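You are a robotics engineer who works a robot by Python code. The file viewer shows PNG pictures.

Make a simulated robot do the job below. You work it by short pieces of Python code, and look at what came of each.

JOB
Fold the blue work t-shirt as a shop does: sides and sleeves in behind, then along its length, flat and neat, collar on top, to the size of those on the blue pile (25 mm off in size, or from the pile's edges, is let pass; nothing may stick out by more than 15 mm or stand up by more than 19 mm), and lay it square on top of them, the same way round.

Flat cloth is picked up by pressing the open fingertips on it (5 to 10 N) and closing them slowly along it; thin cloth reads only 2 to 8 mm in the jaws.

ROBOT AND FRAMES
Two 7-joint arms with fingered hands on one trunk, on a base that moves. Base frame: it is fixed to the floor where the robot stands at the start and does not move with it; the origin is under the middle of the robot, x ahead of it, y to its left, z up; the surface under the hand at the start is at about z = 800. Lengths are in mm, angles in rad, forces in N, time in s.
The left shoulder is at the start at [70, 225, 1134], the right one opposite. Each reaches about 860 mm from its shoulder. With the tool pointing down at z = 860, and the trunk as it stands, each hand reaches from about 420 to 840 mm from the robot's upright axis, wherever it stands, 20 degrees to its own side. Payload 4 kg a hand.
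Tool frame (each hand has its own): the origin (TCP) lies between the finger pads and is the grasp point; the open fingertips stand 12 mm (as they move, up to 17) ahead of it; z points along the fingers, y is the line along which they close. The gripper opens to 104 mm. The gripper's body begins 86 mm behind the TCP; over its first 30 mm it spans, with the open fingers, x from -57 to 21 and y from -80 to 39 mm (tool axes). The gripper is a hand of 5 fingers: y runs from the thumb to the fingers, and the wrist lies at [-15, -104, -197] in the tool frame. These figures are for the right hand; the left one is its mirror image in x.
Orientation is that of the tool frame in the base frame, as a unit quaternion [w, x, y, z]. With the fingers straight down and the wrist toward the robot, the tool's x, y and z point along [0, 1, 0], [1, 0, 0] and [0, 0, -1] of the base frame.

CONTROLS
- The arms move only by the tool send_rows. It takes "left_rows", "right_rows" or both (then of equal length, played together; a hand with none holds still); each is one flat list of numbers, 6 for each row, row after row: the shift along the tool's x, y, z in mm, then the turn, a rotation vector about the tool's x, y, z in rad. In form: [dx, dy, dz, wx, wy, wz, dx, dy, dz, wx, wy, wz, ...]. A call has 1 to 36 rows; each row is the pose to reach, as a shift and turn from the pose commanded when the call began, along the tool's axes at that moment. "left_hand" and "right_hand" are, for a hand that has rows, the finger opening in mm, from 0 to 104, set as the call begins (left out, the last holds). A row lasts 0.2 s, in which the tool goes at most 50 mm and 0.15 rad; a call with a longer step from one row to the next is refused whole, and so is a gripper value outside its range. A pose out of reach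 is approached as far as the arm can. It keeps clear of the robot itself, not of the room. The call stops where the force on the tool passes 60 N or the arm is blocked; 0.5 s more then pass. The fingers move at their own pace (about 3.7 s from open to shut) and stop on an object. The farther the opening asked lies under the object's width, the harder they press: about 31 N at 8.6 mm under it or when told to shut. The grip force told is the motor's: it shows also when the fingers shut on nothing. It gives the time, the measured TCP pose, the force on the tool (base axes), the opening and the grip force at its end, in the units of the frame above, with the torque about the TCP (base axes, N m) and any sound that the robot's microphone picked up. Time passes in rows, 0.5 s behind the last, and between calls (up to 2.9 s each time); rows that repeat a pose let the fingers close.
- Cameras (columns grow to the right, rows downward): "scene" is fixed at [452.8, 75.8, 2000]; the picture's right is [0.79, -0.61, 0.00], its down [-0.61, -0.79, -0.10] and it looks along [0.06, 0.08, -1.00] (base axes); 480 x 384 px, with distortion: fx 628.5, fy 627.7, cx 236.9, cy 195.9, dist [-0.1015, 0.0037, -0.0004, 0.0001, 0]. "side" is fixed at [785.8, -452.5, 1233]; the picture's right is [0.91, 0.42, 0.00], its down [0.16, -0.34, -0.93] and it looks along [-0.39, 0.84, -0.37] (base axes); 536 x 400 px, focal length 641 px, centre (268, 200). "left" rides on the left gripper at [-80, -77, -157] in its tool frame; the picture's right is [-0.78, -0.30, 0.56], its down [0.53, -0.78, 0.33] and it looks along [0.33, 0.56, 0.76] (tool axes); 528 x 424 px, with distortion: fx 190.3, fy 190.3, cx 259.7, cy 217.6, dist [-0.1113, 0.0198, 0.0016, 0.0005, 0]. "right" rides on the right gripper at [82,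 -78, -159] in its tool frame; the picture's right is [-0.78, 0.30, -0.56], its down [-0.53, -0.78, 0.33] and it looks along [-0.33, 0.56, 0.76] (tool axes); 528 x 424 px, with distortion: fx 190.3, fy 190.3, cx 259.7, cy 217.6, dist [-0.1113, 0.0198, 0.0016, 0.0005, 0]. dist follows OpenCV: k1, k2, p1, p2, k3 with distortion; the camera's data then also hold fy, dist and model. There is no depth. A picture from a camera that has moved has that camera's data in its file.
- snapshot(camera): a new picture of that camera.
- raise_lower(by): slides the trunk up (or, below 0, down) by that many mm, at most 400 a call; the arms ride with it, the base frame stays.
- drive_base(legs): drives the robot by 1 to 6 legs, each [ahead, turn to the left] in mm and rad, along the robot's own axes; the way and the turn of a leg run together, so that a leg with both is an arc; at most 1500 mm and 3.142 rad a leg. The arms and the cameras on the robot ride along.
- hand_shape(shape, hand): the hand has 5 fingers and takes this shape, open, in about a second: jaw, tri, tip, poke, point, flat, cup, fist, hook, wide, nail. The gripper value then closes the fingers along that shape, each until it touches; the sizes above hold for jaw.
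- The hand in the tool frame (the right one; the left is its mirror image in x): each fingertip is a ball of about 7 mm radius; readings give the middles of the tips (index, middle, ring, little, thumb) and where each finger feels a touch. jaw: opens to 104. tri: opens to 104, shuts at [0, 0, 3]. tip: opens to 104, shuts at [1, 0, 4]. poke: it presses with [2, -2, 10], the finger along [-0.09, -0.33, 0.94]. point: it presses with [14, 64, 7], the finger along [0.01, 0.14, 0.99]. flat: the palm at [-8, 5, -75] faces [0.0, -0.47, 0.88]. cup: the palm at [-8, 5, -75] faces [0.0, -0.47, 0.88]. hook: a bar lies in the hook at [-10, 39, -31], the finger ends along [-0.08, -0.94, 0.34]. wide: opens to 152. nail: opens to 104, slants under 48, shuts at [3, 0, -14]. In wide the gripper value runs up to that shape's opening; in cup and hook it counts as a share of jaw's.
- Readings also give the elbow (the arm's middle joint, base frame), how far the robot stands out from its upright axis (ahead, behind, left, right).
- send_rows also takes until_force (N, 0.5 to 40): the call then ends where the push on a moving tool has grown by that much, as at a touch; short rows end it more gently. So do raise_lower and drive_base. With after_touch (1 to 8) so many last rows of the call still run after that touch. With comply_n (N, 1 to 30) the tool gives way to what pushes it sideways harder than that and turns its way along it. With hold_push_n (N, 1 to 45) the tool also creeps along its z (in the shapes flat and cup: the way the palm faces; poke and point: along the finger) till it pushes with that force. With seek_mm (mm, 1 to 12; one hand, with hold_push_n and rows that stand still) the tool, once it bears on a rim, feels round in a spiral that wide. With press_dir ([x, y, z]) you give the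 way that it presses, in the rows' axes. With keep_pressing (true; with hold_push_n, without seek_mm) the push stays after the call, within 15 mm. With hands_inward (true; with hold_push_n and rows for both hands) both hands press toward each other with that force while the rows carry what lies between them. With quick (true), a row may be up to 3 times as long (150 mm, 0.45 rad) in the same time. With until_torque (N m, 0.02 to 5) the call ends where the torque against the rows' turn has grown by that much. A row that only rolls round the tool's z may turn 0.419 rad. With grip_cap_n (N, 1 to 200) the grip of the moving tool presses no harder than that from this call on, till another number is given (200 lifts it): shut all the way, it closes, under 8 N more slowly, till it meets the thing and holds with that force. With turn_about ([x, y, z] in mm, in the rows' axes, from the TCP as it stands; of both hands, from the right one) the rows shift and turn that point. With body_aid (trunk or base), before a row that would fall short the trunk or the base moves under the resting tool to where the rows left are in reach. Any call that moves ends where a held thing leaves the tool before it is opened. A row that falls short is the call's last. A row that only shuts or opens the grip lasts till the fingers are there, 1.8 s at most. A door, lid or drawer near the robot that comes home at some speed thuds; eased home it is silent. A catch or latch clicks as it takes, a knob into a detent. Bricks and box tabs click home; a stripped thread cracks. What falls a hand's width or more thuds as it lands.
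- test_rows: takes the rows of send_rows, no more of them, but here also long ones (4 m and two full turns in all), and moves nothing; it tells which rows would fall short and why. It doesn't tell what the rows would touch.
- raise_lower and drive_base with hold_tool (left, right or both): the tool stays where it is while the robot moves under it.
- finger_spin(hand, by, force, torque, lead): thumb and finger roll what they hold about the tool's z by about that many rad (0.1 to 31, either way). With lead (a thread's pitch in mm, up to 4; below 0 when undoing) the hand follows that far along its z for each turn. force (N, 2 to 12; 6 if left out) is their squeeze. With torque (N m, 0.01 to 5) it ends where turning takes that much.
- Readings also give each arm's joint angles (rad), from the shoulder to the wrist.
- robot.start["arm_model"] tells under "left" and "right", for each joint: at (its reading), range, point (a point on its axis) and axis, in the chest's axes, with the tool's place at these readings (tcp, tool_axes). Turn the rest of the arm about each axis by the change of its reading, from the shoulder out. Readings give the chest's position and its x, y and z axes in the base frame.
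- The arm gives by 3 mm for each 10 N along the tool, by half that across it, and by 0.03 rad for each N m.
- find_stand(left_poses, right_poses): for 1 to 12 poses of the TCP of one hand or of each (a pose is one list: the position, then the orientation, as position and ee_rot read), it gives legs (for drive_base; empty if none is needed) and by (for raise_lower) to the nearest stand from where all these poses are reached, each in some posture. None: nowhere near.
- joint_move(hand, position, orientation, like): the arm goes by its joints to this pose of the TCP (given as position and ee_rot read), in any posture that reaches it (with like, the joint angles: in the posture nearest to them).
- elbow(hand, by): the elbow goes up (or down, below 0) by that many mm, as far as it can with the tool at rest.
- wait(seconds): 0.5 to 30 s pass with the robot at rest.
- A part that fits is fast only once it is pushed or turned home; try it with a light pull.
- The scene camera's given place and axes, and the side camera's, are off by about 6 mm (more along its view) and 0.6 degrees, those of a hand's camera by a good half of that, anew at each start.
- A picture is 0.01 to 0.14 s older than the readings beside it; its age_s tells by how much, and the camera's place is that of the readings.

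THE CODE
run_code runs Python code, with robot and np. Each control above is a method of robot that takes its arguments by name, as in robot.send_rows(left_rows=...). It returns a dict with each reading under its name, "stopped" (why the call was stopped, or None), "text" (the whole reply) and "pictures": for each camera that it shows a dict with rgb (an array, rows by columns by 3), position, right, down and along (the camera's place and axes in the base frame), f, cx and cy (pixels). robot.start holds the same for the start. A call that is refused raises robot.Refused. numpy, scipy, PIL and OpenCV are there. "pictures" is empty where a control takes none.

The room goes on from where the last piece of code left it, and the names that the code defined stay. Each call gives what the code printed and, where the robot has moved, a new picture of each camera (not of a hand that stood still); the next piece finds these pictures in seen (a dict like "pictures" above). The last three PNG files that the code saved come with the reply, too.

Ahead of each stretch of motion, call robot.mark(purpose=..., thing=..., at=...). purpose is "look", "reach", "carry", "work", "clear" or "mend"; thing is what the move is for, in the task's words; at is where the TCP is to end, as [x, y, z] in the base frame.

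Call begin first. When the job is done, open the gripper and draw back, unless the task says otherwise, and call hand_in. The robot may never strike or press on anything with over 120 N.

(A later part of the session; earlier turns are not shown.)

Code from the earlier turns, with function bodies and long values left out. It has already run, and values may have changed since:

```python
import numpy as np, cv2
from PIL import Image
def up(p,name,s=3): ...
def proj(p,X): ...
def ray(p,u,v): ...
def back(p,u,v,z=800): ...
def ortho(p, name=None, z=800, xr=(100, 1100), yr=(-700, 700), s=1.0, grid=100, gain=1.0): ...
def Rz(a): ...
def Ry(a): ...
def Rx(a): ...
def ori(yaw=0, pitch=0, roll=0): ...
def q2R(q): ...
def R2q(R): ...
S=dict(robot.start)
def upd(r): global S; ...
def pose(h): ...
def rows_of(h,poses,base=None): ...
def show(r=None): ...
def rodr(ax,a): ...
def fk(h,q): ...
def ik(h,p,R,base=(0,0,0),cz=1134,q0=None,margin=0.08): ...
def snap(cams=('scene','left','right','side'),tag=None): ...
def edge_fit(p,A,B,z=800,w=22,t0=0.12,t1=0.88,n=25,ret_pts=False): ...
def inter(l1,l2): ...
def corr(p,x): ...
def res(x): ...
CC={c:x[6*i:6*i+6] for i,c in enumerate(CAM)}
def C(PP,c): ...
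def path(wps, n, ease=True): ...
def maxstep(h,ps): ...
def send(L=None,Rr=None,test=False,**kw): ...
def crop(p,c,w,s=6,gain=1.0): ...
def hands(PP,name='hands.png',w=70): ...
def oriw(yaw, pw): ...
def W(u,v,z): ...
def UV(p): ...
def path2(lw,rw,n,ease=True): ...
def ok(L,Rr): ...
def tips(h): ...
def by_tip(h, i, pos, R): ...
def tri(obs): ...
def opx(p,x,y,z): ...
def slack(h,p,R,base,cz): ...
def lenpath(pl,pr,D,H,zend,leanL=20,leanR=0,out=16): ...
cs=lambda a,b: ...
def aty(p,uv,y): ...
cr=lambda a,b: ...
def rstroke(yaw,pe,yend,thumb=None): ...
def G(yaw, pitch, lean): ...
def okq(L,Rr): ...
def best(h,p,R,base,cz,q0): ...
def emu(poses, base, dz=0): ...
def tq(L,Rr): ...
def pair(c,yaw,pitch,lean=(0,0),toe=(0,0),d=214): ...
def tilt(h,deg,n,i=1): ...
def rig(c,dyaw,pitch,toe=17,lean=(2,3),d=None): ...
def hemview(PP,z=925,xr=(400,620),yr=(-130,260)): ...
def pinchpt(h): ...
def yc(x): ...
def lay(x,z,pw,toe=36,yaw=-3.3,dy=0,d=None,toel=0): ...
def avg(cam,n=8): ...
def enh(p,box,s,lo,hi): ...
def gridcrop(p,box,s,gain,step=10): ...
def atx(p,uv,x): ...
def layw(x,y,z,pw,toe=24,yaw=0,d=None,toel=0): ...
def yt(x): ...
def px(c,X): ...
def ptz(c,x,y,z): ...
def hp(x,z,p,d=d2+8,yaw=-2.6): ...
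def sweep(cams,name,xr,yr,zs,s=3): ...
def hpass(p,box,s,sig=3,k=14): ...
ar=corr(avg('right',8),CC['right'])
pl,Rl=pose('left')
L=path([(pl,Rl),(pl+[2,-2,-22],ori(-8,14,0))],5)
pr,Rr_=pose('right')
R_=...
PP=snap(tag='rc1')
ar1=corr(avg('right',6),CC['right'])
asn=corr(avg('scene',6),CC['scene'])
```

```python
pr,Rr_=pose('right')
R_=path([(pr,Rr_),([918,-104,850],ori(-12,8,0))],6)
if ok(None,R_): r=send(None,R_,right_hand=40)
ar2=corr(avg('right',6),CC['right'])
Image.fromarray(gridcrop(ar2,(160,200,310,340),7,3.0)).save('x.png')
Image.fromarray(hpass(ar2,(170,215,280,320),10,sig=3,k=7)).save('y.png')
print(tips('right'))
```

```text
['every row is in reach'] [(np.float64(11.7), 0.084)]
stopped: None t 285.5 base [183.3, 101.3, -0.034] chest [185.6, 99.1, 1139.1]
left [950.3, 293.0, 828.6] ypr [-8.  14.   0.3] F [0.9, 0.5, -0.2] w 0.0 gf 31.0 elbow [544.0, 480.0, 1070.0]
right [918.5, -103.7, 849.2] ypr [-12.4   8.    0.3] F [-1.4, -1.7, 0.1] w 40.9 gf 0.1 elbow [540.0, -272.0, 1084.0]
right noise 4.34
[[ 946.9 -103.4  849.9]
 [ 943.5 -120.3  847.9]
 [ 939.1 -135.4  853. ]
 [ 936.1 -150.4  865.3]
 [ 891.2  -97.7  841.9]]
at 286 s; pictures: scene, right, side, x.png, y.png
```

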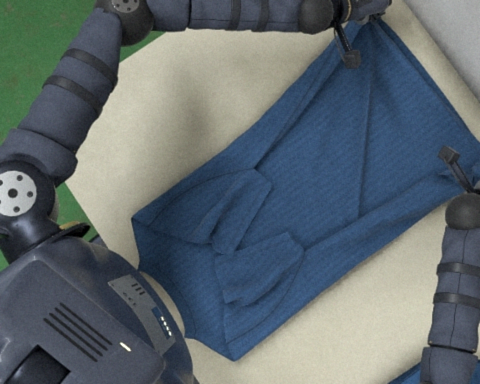

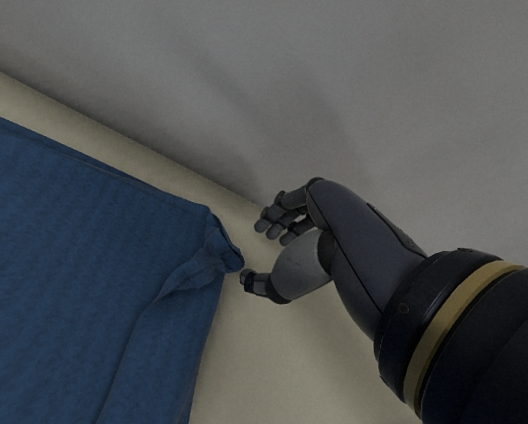

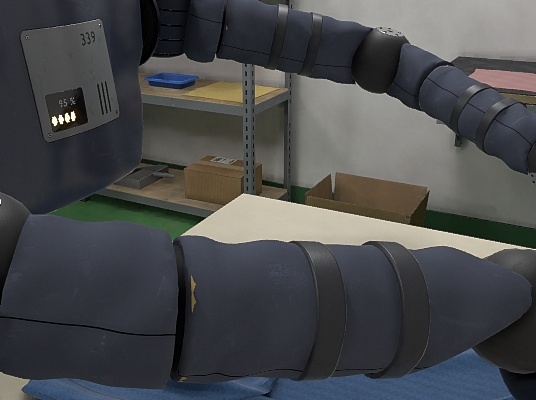

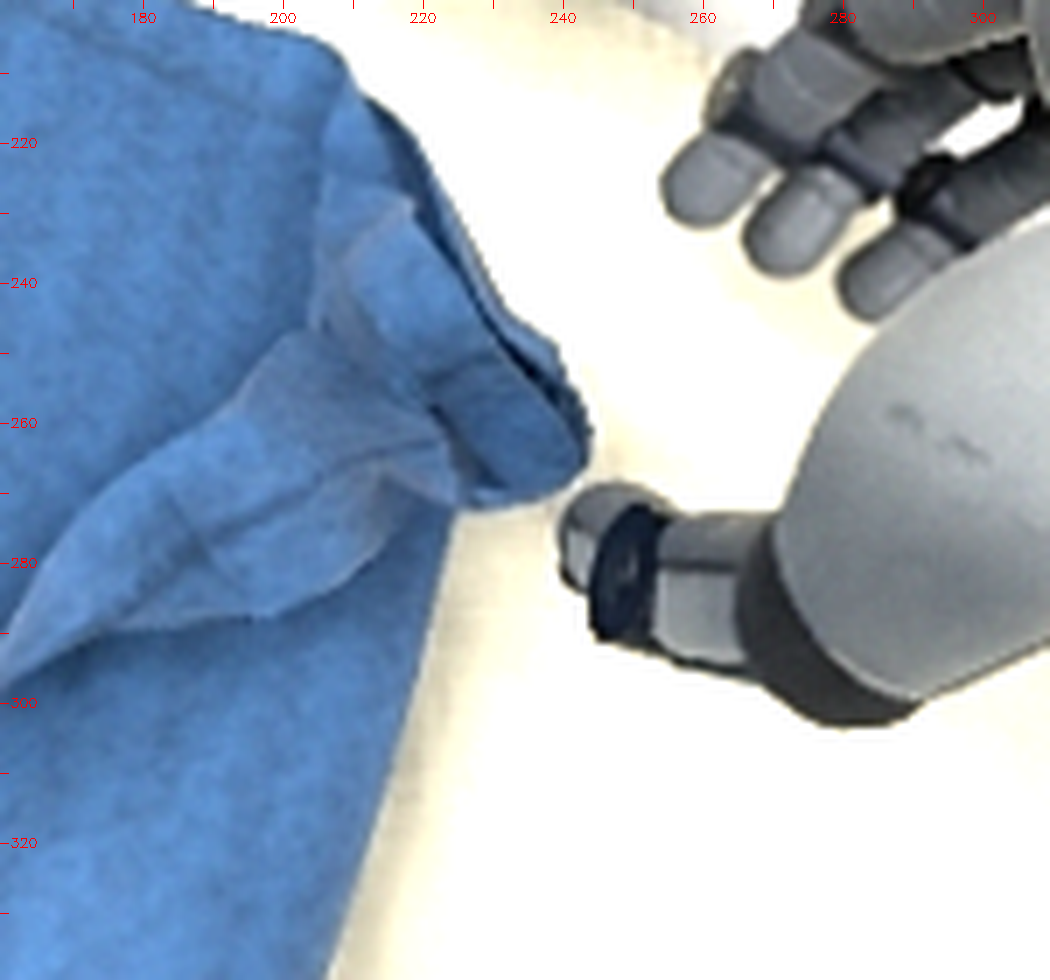

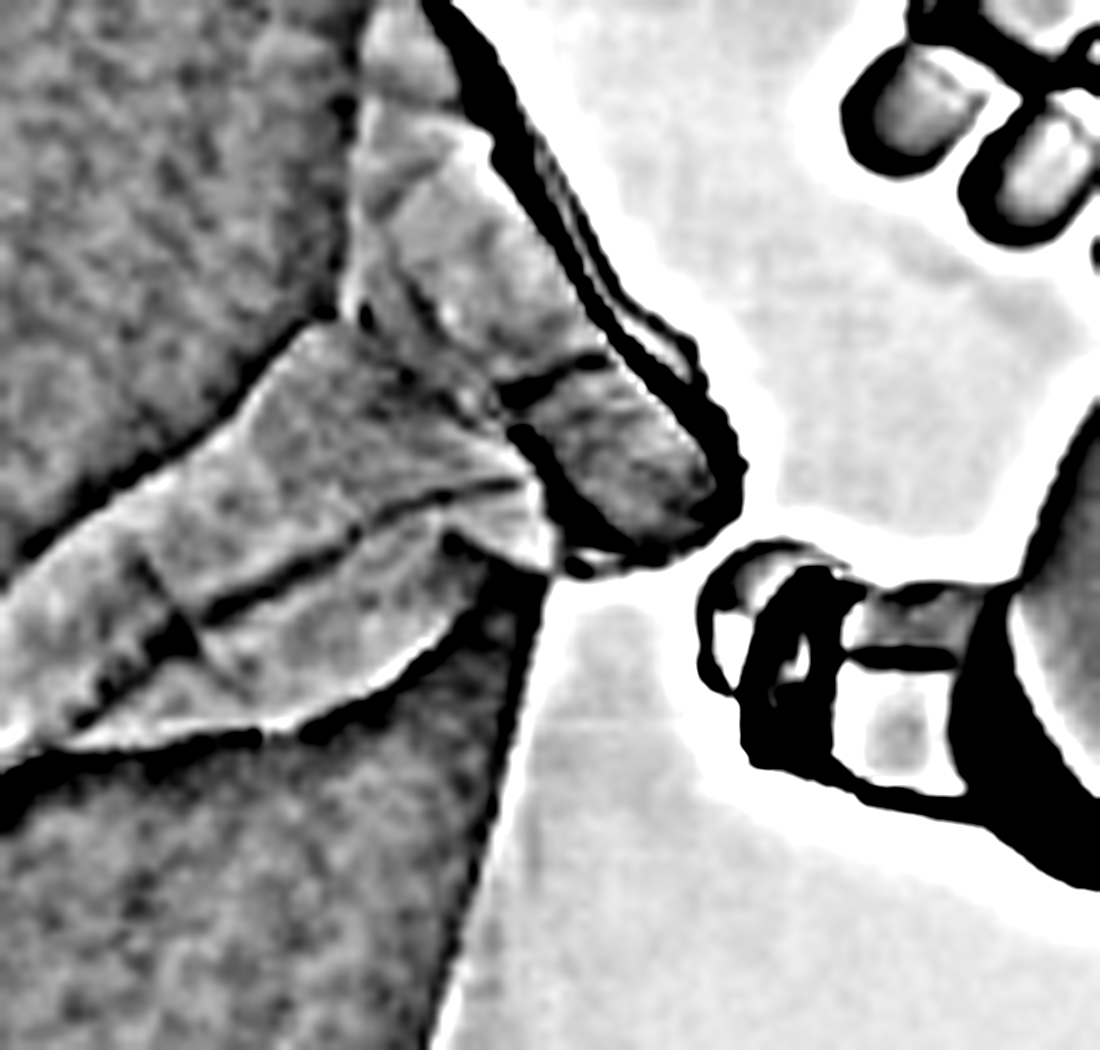

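```python
for a_,b_ in [((221,256),(242,248)),((231,250),(250,247)),((239,249),(256,250)),((238,269),(252,263)),((225,271),(242,263)),((207,207),(245,211)),((218,229),(247,229)),((222,263),(240,252)),((197,287),(219,263)),((174,290),(203,256))]:
    print(a_,tri([(ar2,a_),(ar1,b_)]))
```

```text
(221, 256) (array([909.4, -70.4, 835.7]), [0.3, 0.3])
(231, 250) (array([916.4, -77.8, 839.3]), [0.1, 0.1])
(239, 249) (array([924. , -90.5, 831.2]), [0.5, 0.5])
(238, 269) (array([906.1, -95.6, 826.6]), [1.1, 1.1])
(225, 271) (array([910.2, -94.4, 797.9]), [0.6, 0.6])
(207, 207) (array([949.8, -44. , 843.4]), [0.1, 0.1])
(218, 229) (array([934.7, -61.7, 837.4]), [0.1, 0.1])
(222, 263) (array([899. , -68.2, 845.2]), [0.0, 0.0])
(197, 287) (array([882.1, -60.9, 816.2]), [1.1, 1.1])
(174, 290) (array([872.1, -37.8, 830.4]), [0.3, 0.3])
at 286 s; pictures: none, as the robot has not moved
```

```python
pr,Rr_=pose('right')
Rg=ori(-14,8,0); pg=np.array([917,-89,823.0])
R_=path([(pr,Rr_),([917,-98,832],Rg),(pg,Rg)],5)
r=send(None,R_)
r=send(None,[(pg,Rg)]*8,right_hand=0)
ar3=corr(avg('right',6),CC['right'])
Image.fromarray(gridcrop(ar3,(160,190,310,330),7,3.0)).save('x.png')
```

```text
stopped: None t 286.9 base [183.3, 101.3, -0.034] chest [185.5, 99.3, 1140.8]
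left [950.2, 293.1, 828.4] ypr [-8.  14.   0.3] F [1.1, 0.6, 0.1] w 0.0 gf 30.7 elbow [544.0, 480.0, 1071.0]
right [916.2, -88.7, 822.9] ypr [-13.5   7.8  -0.3] F [0.3, -0.8, 1.6] w 40.9 gf 0.1 elbow [545.0, -256.0, 1073.0]
stopped: None t 289.1 base [183.3, 101.3, -0.034] chest [185.4, 99.2, 1140.8]
left [950.2, 293.1, 828.6] ypr [-8.  14.   0.3] F [0.9, 0.5, 0.0] w 0.0 gf 30.5 elbow [544.0, 480.0, 1071.0]
right [917.2, -89.3, 822.9] ypr [-14.1   8.    0.2] F [0.0, -0.7, 2.1] w 0.0 gf 4.7 elbow [545.0, -256.0, 1072.0]
right noise 3.24
at 291 s; pictures: scene, right, side, x.png
```

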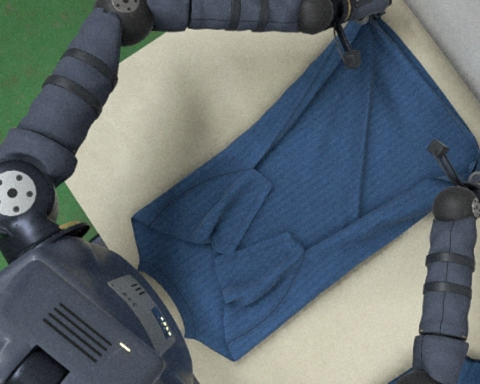

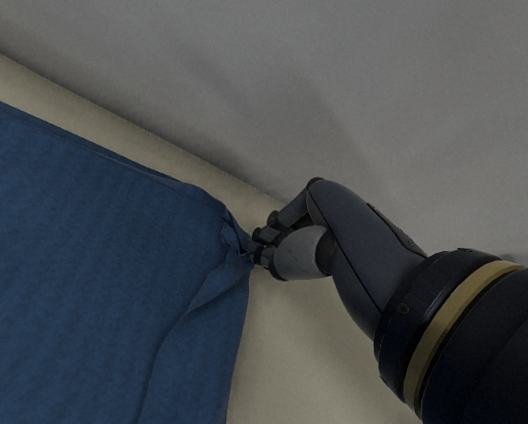

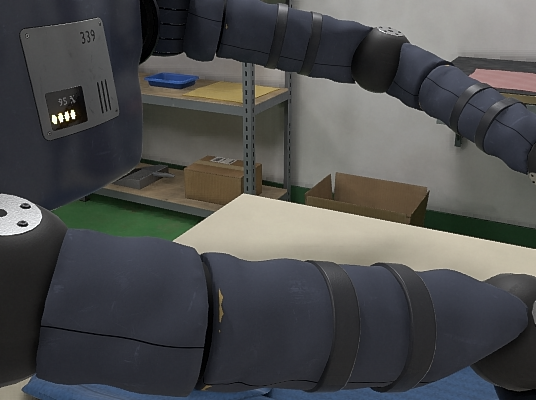

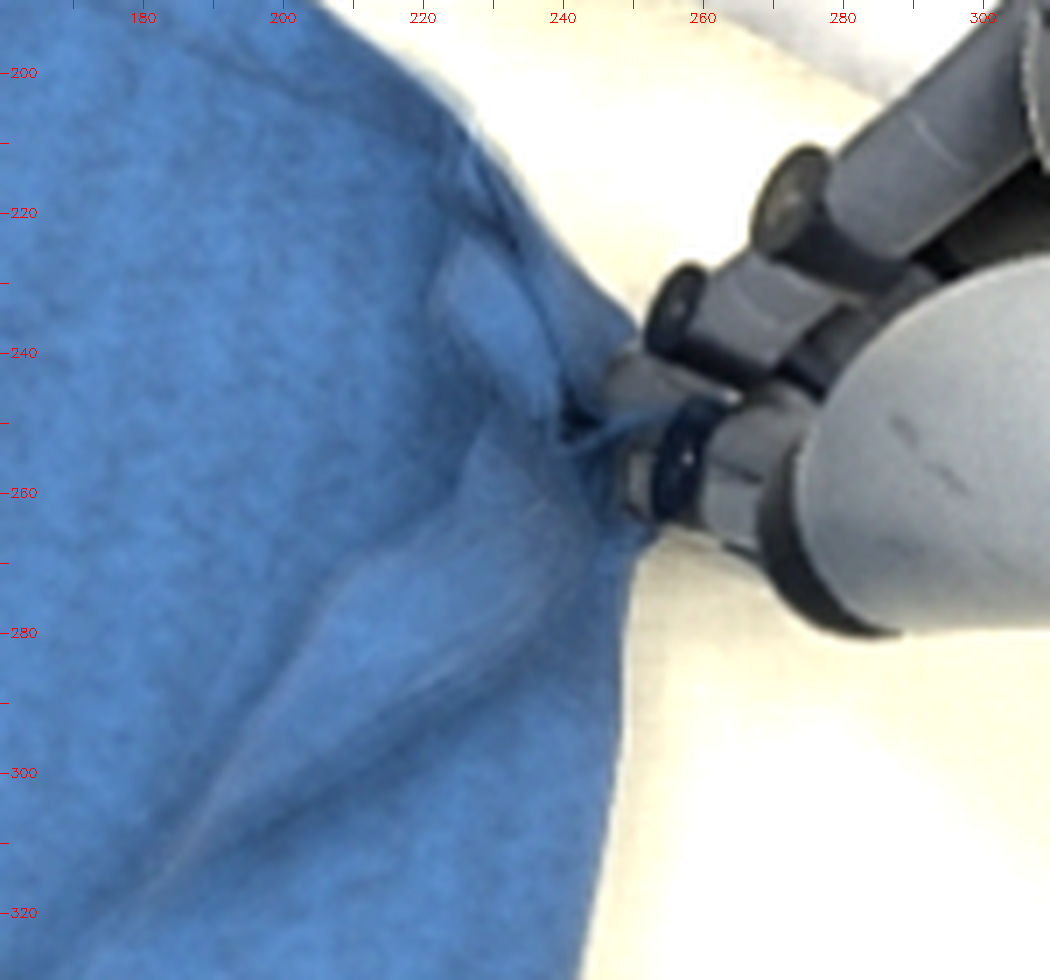

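```python
robot.mark(purpose='mend',thing='turned-back right hem corner of the blue t-shirt',at=[952,-134,838])
pr,Rr_=pose('right')
R_=path([(pr,Rr_),([932,-108,842],ori(-10,12,0)),([952,-134,838],ori(-4,16,0))],8)
if ok(None,R_): r=send(None,R_)
ar4=corr(avg('right',6),CC['right'])
Image.fromarray(gridcrop(ar4,(60,130,330,424),4,3.0,step=20)).save('x.png')
asn=corr(avg('scene',6),CC['scene'])
ortho(asn,'o.png',z=808,xr=(250,1050),yr=(-250,450),s=1.3,grid=100,gain=1.4)
```

```text
['every row is in reach'] [(np.float64(9.1), 0.037)]
stopped: None t 293.1 base [183.3, 101.3, -0.034] chest [185.5, 99.1, 1140.8]
left [950.3, 292.9, 828.7] ypr [-8.  14.   0.3] F [1.3, 0.4, 0.2] w 0.0 gf 30.8 elbow [544.0, 480.0, 1071.0]
right [951.4, -134.7, 838.1] ypr [-4.4 16.  -0.1] F [0.4, -1.8, -0.8] w 0.0 gf 30.8 elbow [532.0, -283.0, 1073.0]
right noise 4.32
scene noise 2.26
at 293 s; pictures: scene, right, side, x.png, o.png
```

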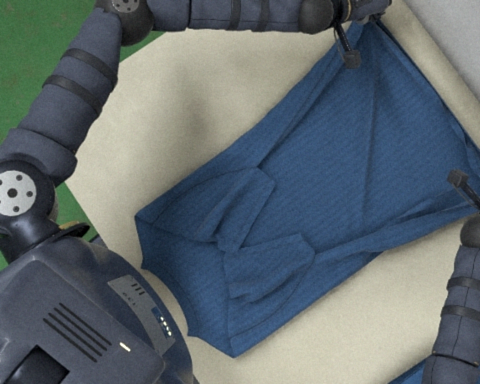

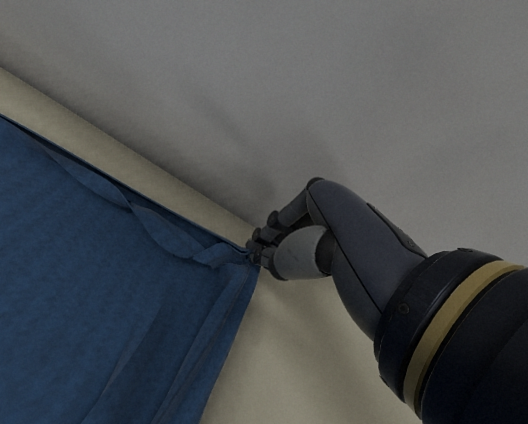

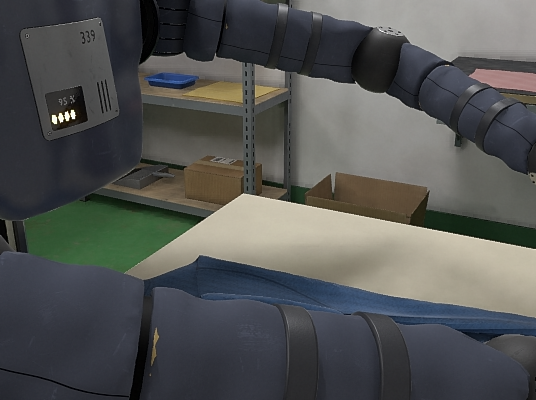

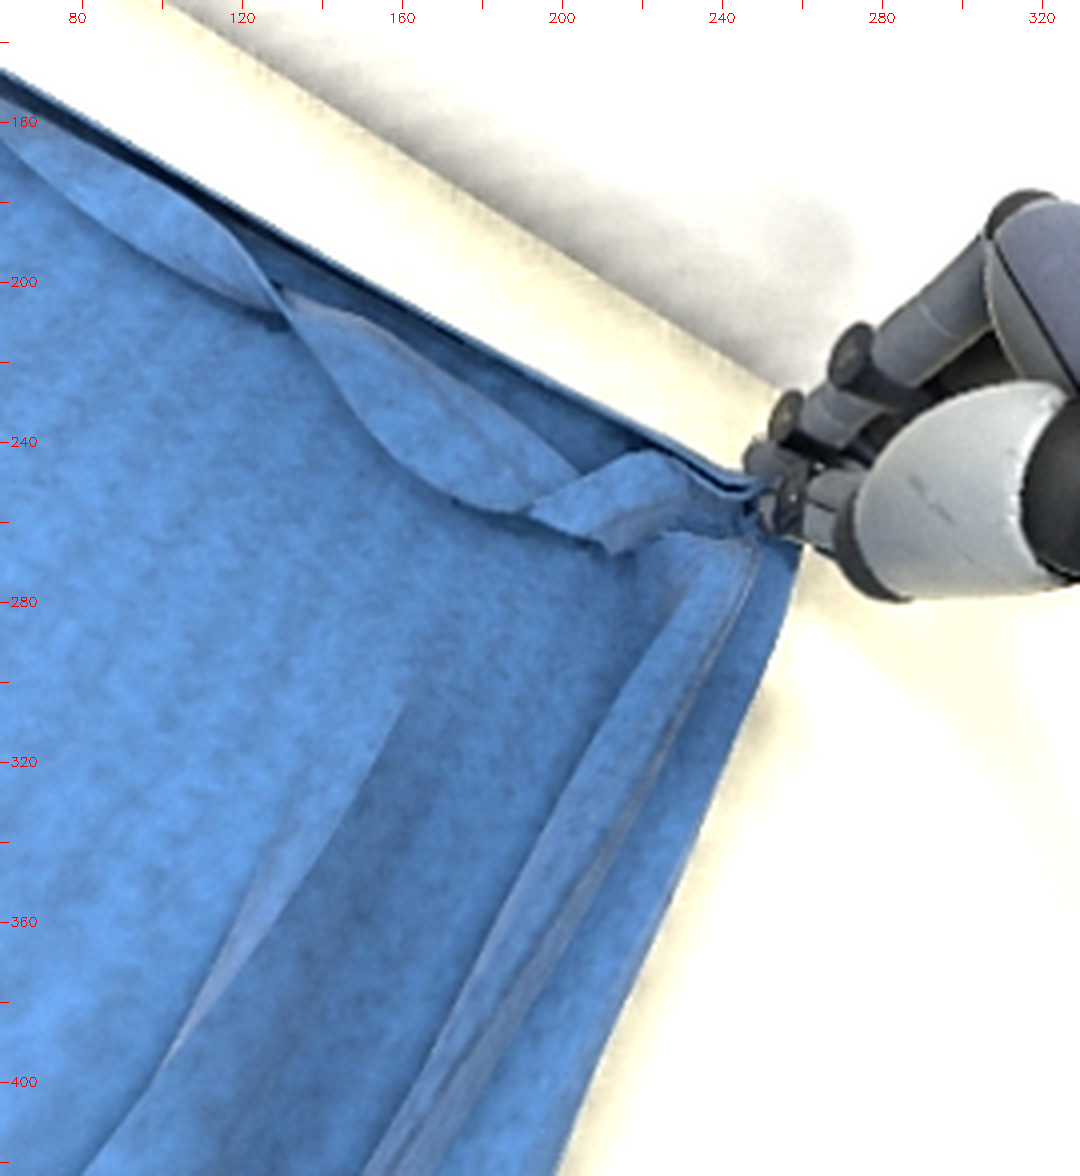

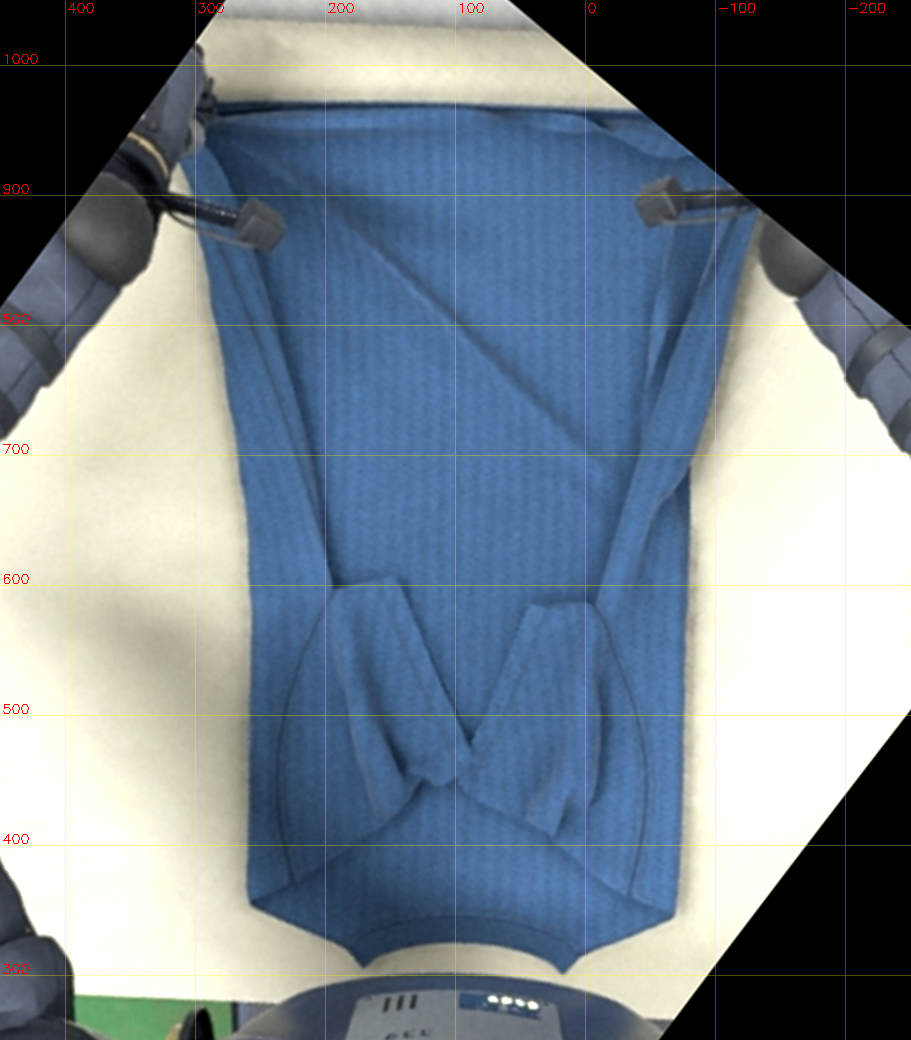

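```python
pr,Rr_=pose('right')
R_=path([(pr,Rr_),([957,-135,816],ori(-4,22,0))],4)
r=send(None,R_)
pr,Rr_=pose('right')
R_=[(pr+[1.5*k,0,0.5*k],Rr_) for k in range(1,5)]+path([(pr+[6,0,2],Rr_),(pr+[4,0,28],ori(-3,18,0)),([945,-112,868],ori(0,12,0))],6)
if ok(None,R_): r=send(None,R_,right_hand=30)
ar4=corr(avg('right',6),CC['right'])
Image.fromarray(gridcrop(ar4,(60,130,330,424),4,3.0,step=20)).save('x.png')
Image.fromarray(ortho(ar4,None,z=808,xr=(780,1000),yr=(-200,80),s=4,grid=25,gain=3.0)).save('y.png')
```

```text
stopped: None t 294.7 base [183.3, 101.3, -0.034] chest [184.5, 99.6, 1140.3]
left [949.6, 293.3, 829.3] ypr [-8.1 14.1  0.4] F [1.3, 0.6, -0.2] w 0.0 gf 31.3 elbow [544.0, 480.0, 1070.0]
right [956.8, -134.1, 819.6] ypr [-3.6 21.9  0.1] F [-3.3, -1.4, 6.0] w 0.0 gf 30.7 elbow [526.0, -284.0, 1052.0]
['every row is in reach'] [(np.float64(12.2), 0.042)]
stopped: None t 297.1 base [183.3, 101.3, -0.034] chest [185.5, 99.3, 1139.3]
left [950.3, 293.2, 828.7] ypr [-8.  14.1  0.4] F [0.7, 1.6, -0.1] w 0.0 gf 30.9 elbow [544.0, 480.0, 1070.0]
right [945.4, -112.0, 864.7] ypr [-0.3 12.3 -0.3] F [0.1, -0.2, -0.3] w 29.9 gf 0.0 elbow [539.0, -280.1, 1098.0]
right noise 4.61
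at 297 s; pictures: scene, right, side, x.png, y.png
```

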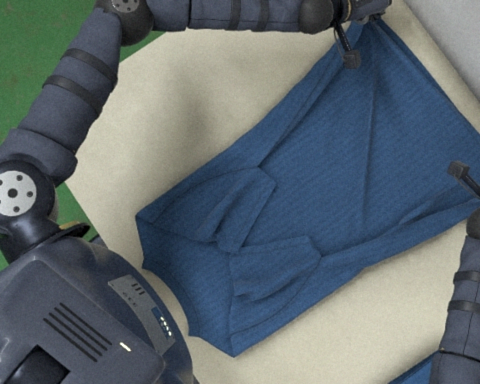

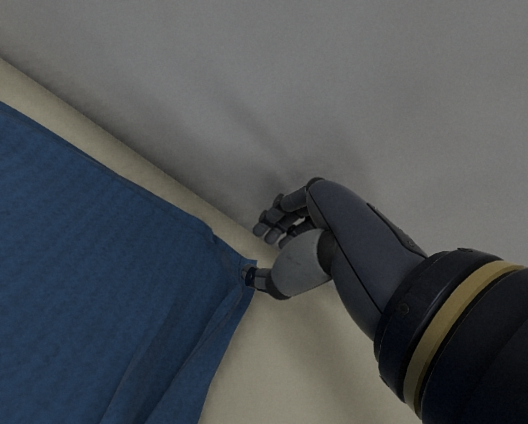

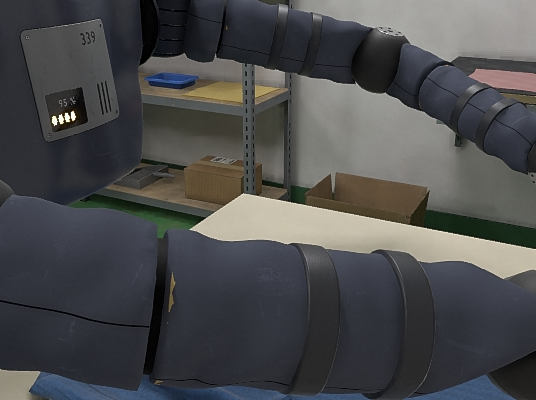

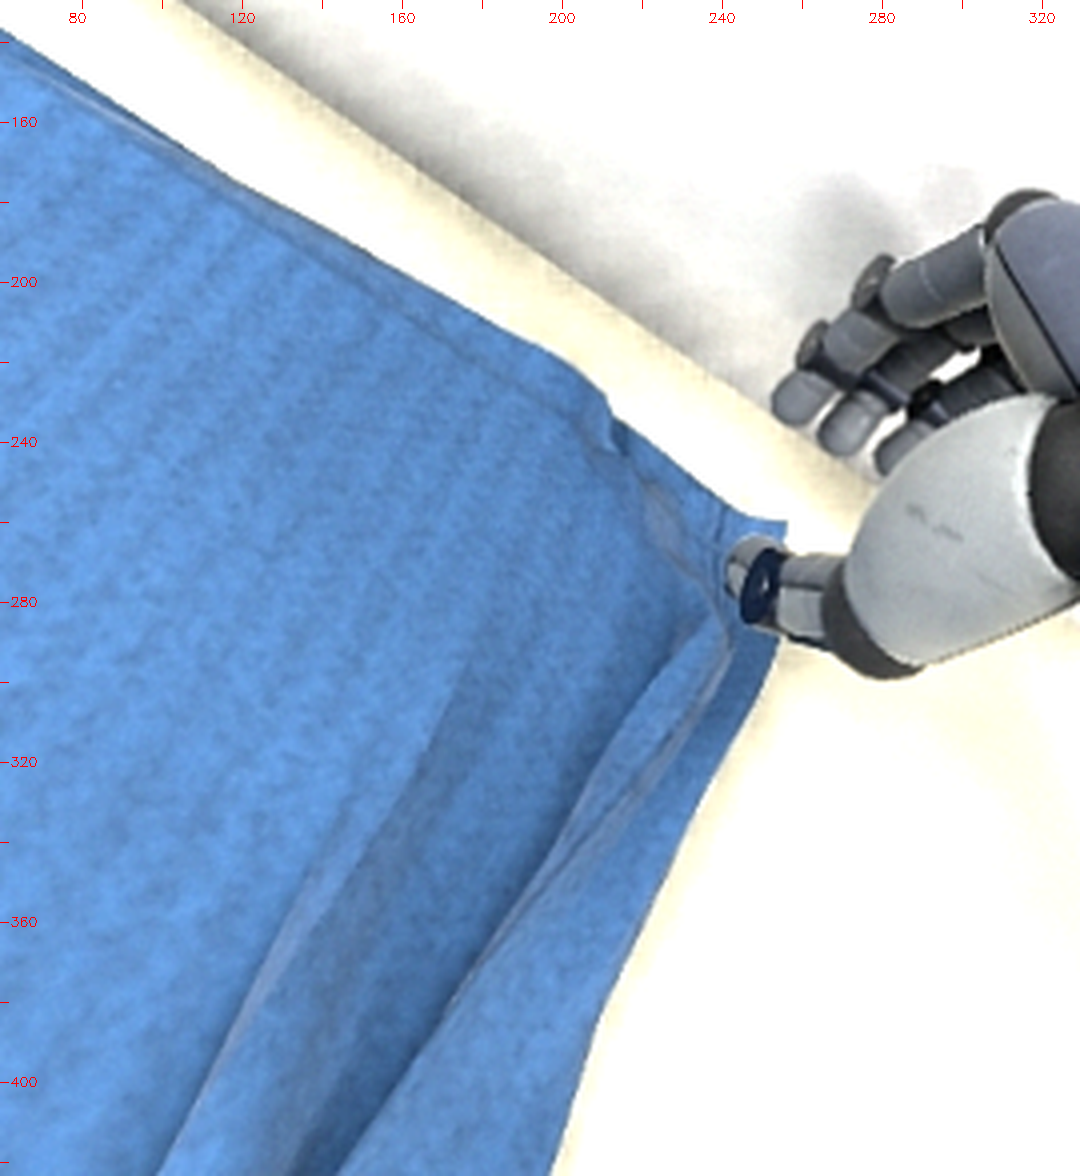

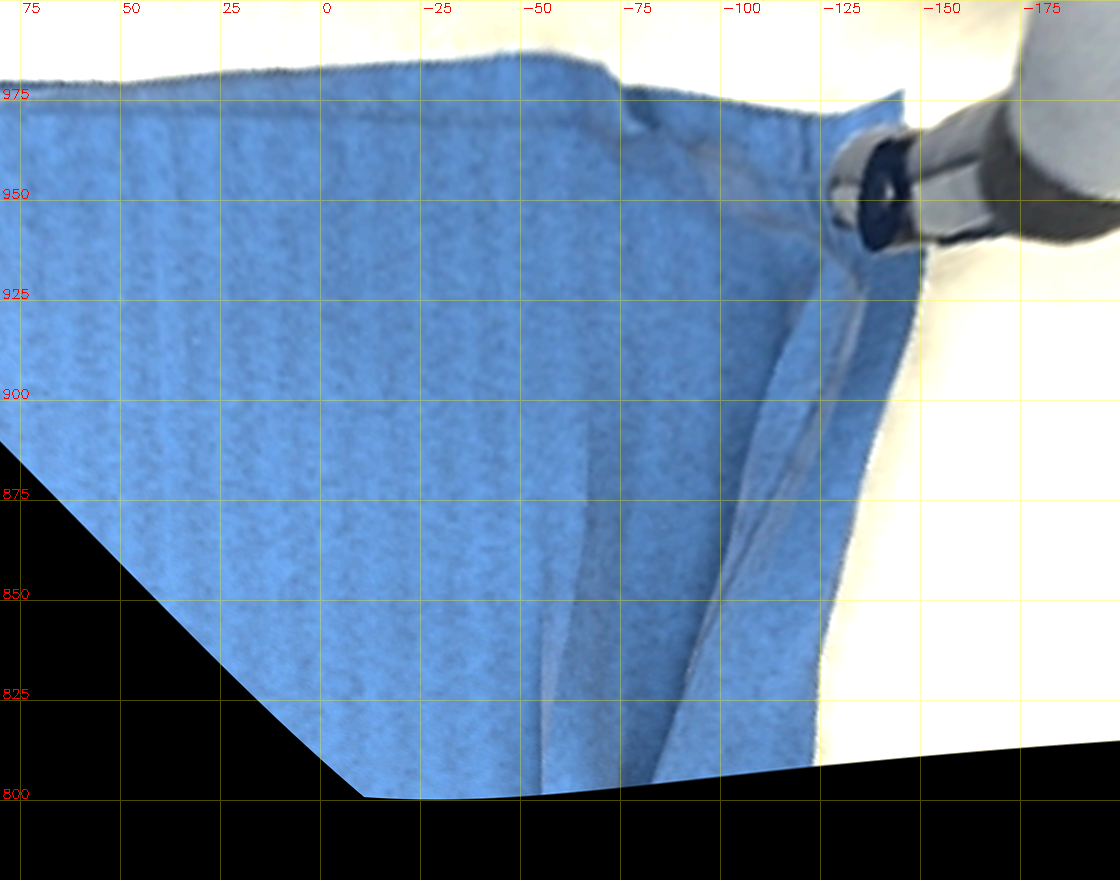

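```python
RgR=ori(75,3,-35); RgL=ori(-75,3,35)
# check reach of the later pinch and fold poses first
print(tq([([950,290,816],RgL),([950,210,880],RgL),([955,125,828],RgL)],[([955,-135,816],RgR),([955,-50,880],RgR),([955,35,828],RgR)]))
pl,Rl=pose('left')
L=[(pl+[1,-1,-4],Rl),(pl+[2,-2,-8],Rl),(pl+[2,-2,-10],Rl)]
L2=[(pl+[2+1.5*k,-2,-10+0.5*k],Rl) for k in range(1,5)]+path([(pl+[8,-2,-8],Rl),(pl+[6,0,22],ori(-18,12,6)),([945,300,870],RgL)],14)
pr,Rr_=pose('right')
R2=[(pr,Rr_)]*2+path([(pr,Rr_),([950,-138,862],RgR)],16)
print(tq(L+L2,[(pr,Rr_)]*3+R2),maxstep('left',L+L2),maxstep('right',R2))
```

```text
['every row is in reach']
['every row is in reach'] (np.float64(13.1), 0.11) (np.float64(2.1), 0.106)
at 297 s; pictures: scene, side
```

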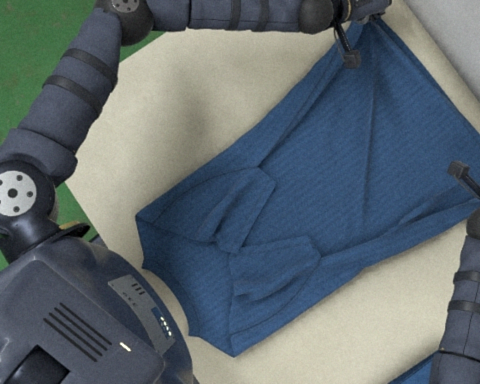

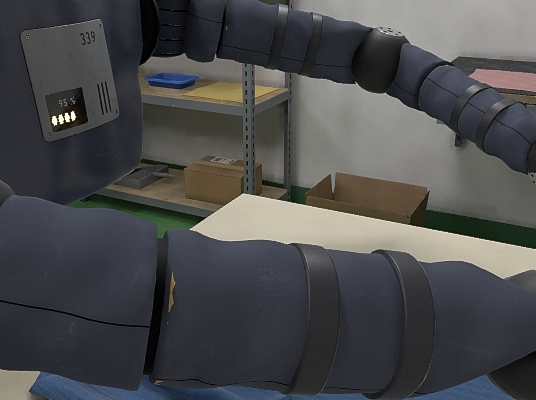

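```python
robot.mark(purpose='reach',thing='hem corners of the blue t-shirt',at=[945,300,870])
r=send(L,None)
r=send(L2,R2,left_hand=36,right_hand=36)
al=corr(avg('left',6),CC['left']); ar=corr(avg('right',6),CC['right'])
Image.fromarray(np.hstack([ortho(al,None,z=808,xr=(760,1010),yr=(170,350),s=4,grid=25,gain=1.9),ortho(ar,None,z=808,xr=(760,1010),yr=(-190,-10),s=4,grid=25,gain=3.0)])).save('y.png')
Image.fromarray(np.hstack([crop(al,(265,260),100,4,1.6),crop(ar,(255,260),100,4,2.6)])).save('x.png')
```

```text
stopped: None t 298.2 base [183.3, 101.3, -0.034] chest [185.4, 99.2, 1139.3]
left [952.4, 291.3, 818.6] ypr [-8.  14.1  0.4] F [0.6, 1.9, 0.8] w 0.0 gf 31.0 elbow [546.0, 475.0, 1064.0]
right [945.5, -112.3, 864.6] ypr [-0.5 12.3 -0.3] F [0.1, -0.4, -0.1] w 29.9 gf 0.0 elbow [539.1, -280.0, 1097.0]
stopped: None t 302.0 base [183.3, 101.3, -0.034] chest [185.6, 99.3, 1140.2]
left [945.2, 300.0, 870.0] ypr [-75.    3.2  35. ] F [0.2, 1.0, 0.7] w 37.4 gf 0.1 elbow [534.0, 501.0, 1082.0]
right [950.1, -137.7, 861.8] ypr [ 75.4   3.1 -34.8] F [-2.1, -0.9, -0.8] w 34.8 gf 0.0 elbow [525.0, -294.0, 1071.0]
left noise 4.23
right noise 2.69
at 302 s; pictures: scene, right, left, side, y.png, x.png
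```

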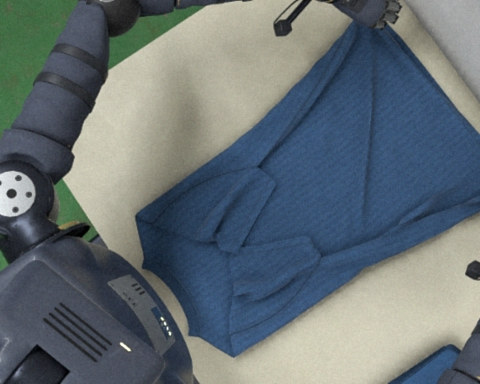

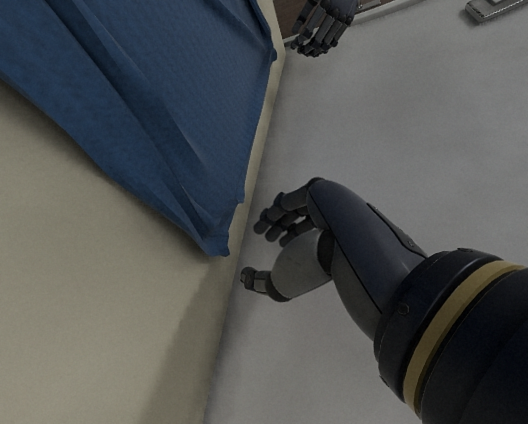

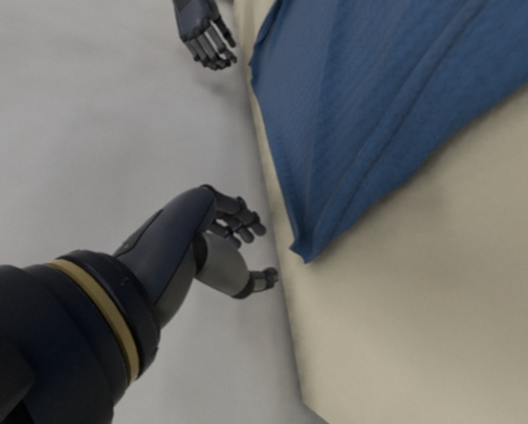

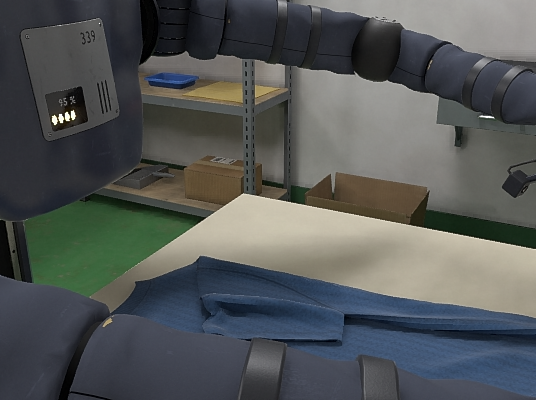

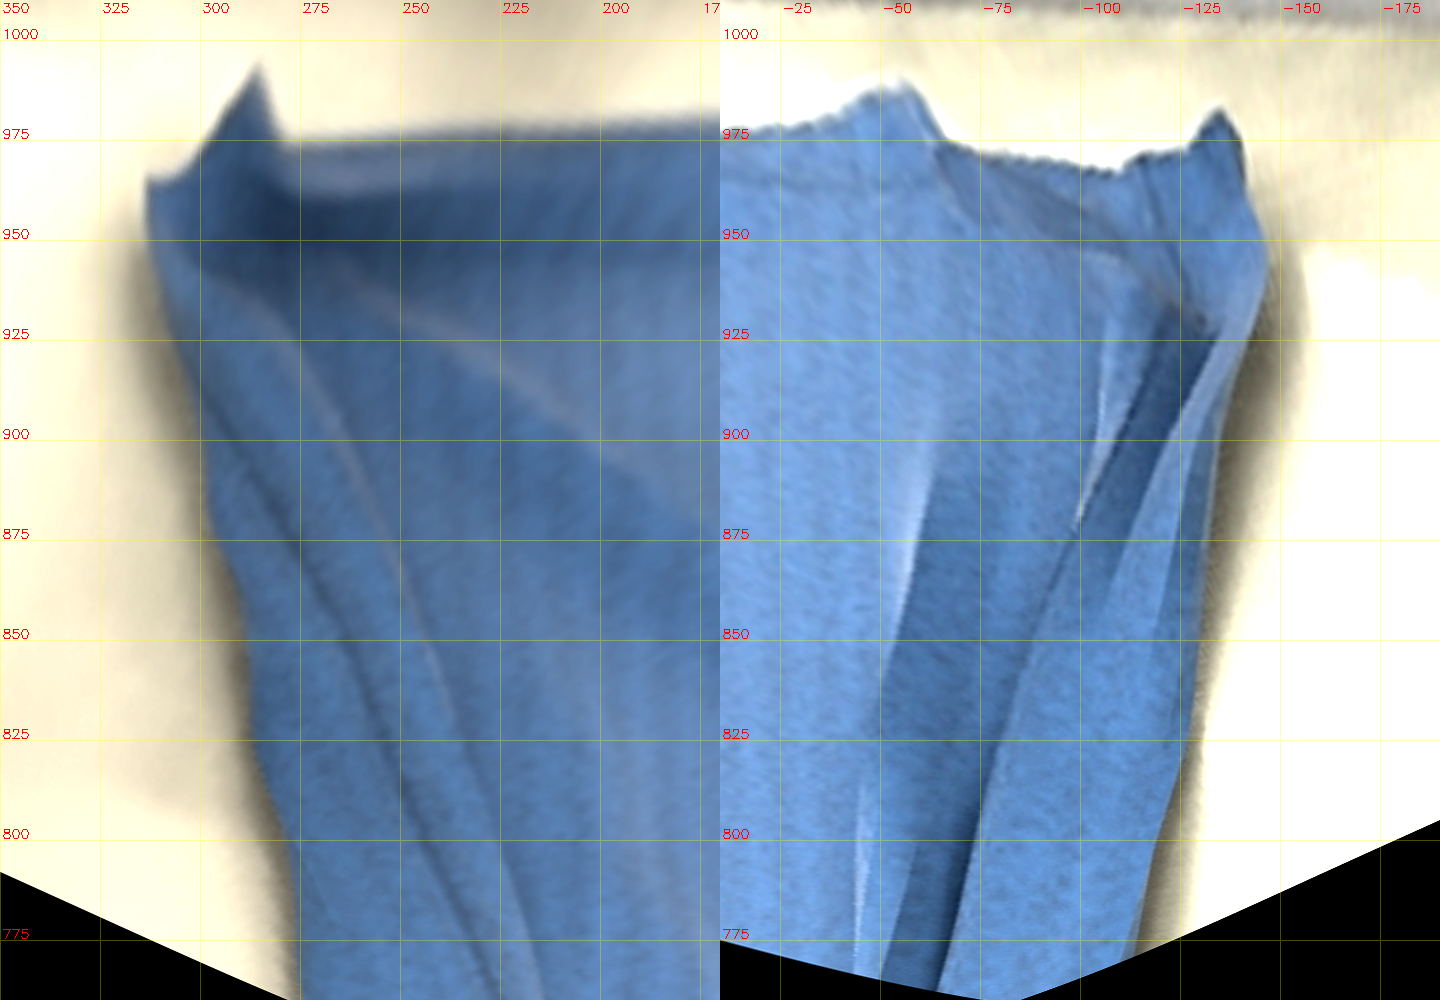

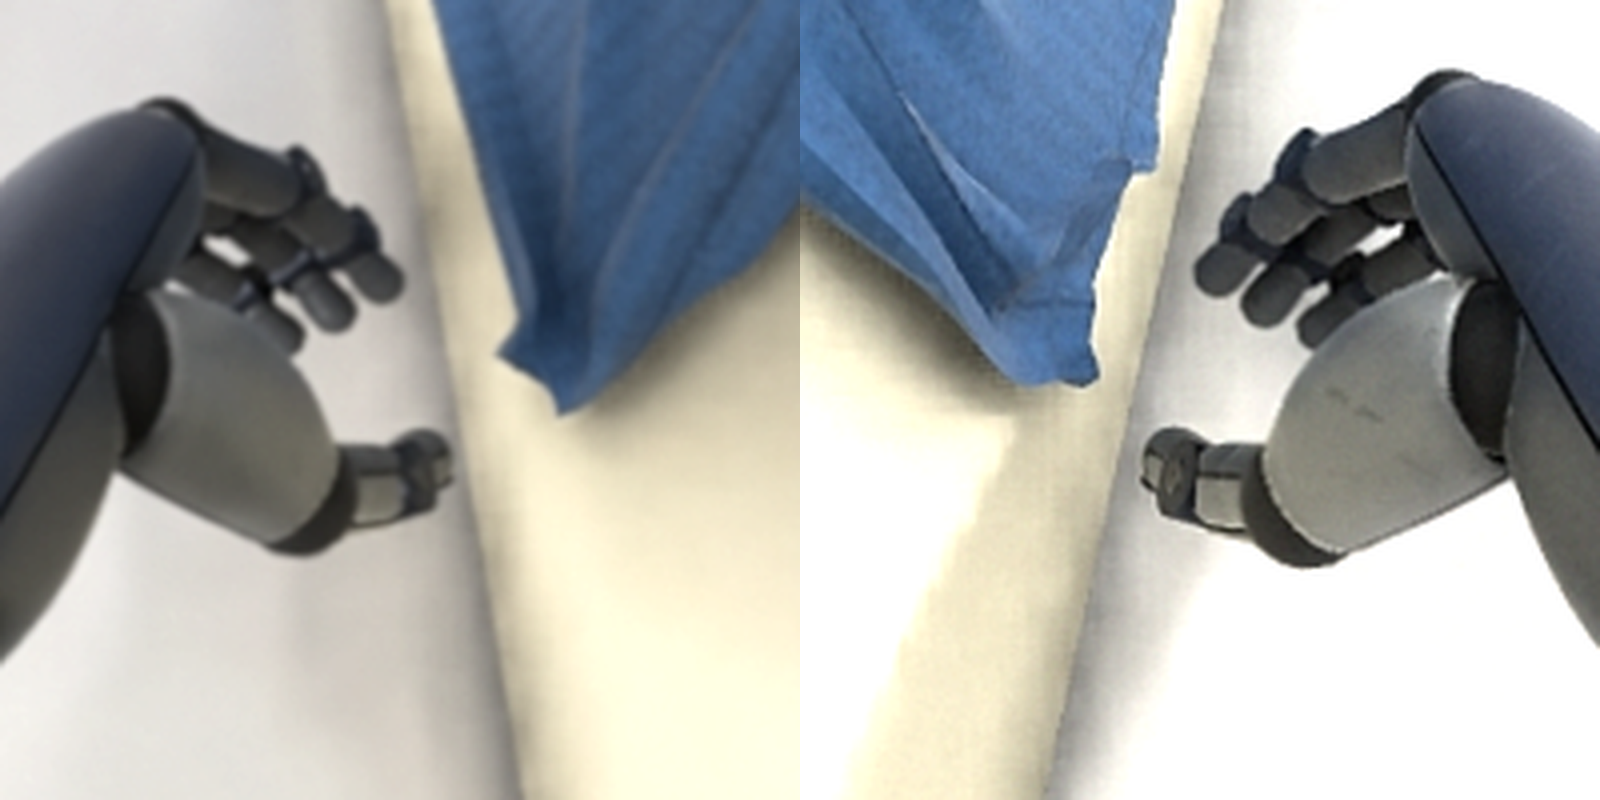

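```python
RgR=ori(75,8,-35); RgL=ori(-75,8,35)
gl=by_tip('left',0,[951,286,811.0],RgL); gr=by_tip('right',0,[950,-119,811.0],RgR)
for h,g in (('left',gl),('right',gr)): print(np.round(g[0],1),np.round(g[0]+np.array(S[h+'_fingertips'])@g[1].T,1).tolist())
L,R_=path2([pose('left'),(gl[0]+[0,0,18],RgL),gl],[pose('right'),(gr[0]+[0,0,18],RgR),gr],6)
if ok(L,R_): r=send(L,R_)
print(tips('left'),tips('right'))
PP=snap(('left','right'))
Image.fromarray(np.hstack([crop(PP['left'],(275,255),70,5,1.6),crop(PP['right'],(245,255),70,5,2.6)])).save('x.png')
```

```text
[947.5 311.  814.2] [[951.0, 286.0, 811.0], [964.2, 290.9, 822.1], [975.7, 295.0, 833.8], [981.1, 297.0, 851.9], [942.6, 336.2, 808.8]]
[ 945.5 -144.8  813.9] [[950.0, -119.0, 811.0], [962.6, -124.5, 820.1], [974.8, -127.2, 832.5], [979.2, -129.7, 852.2], [941.0, -169.0, 807.6]]
['every row is in reach'] [(np.float64(11.7), 0.025), (np.float64(10.1), 0.025)]
stopped: None t 303.7 base [183.3, 101.3, -0.034] chest [184.9, 99.3, 1139.2]
left [947.0, 311.5, 815.2] ypr [-75.1   7.8  35. ] F [-0.7, 0.1, -0.2] w 37.4 gf 0.0 elbow [526.0, 493.0, 1035.0]
right [944.9, -144.7, 815.4] ypr [ 75.    7.7 -35.2] F [-1.1, -2.9, 0.9] w 34.8 gf 0.0 elbow [516.0, -292.0, 1036.0]
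[[950.5 286.5 811.9]
 [963.7 291.3 823. ]
 [975.2 295.4 834.6]
 [980.6 297.3 852.8]
 [942.1 336.7 809.9]] [[ 949.4 -119.   812.4]
 [ 962.  -124.4  821.5]
 [ 974.2 -127.   834. ]
 [ 978.6 -129.4  853.7]
 [ 941.1 -170.   809.2]]
at 304 s; pictures: scene, right, left, side, x.png
```

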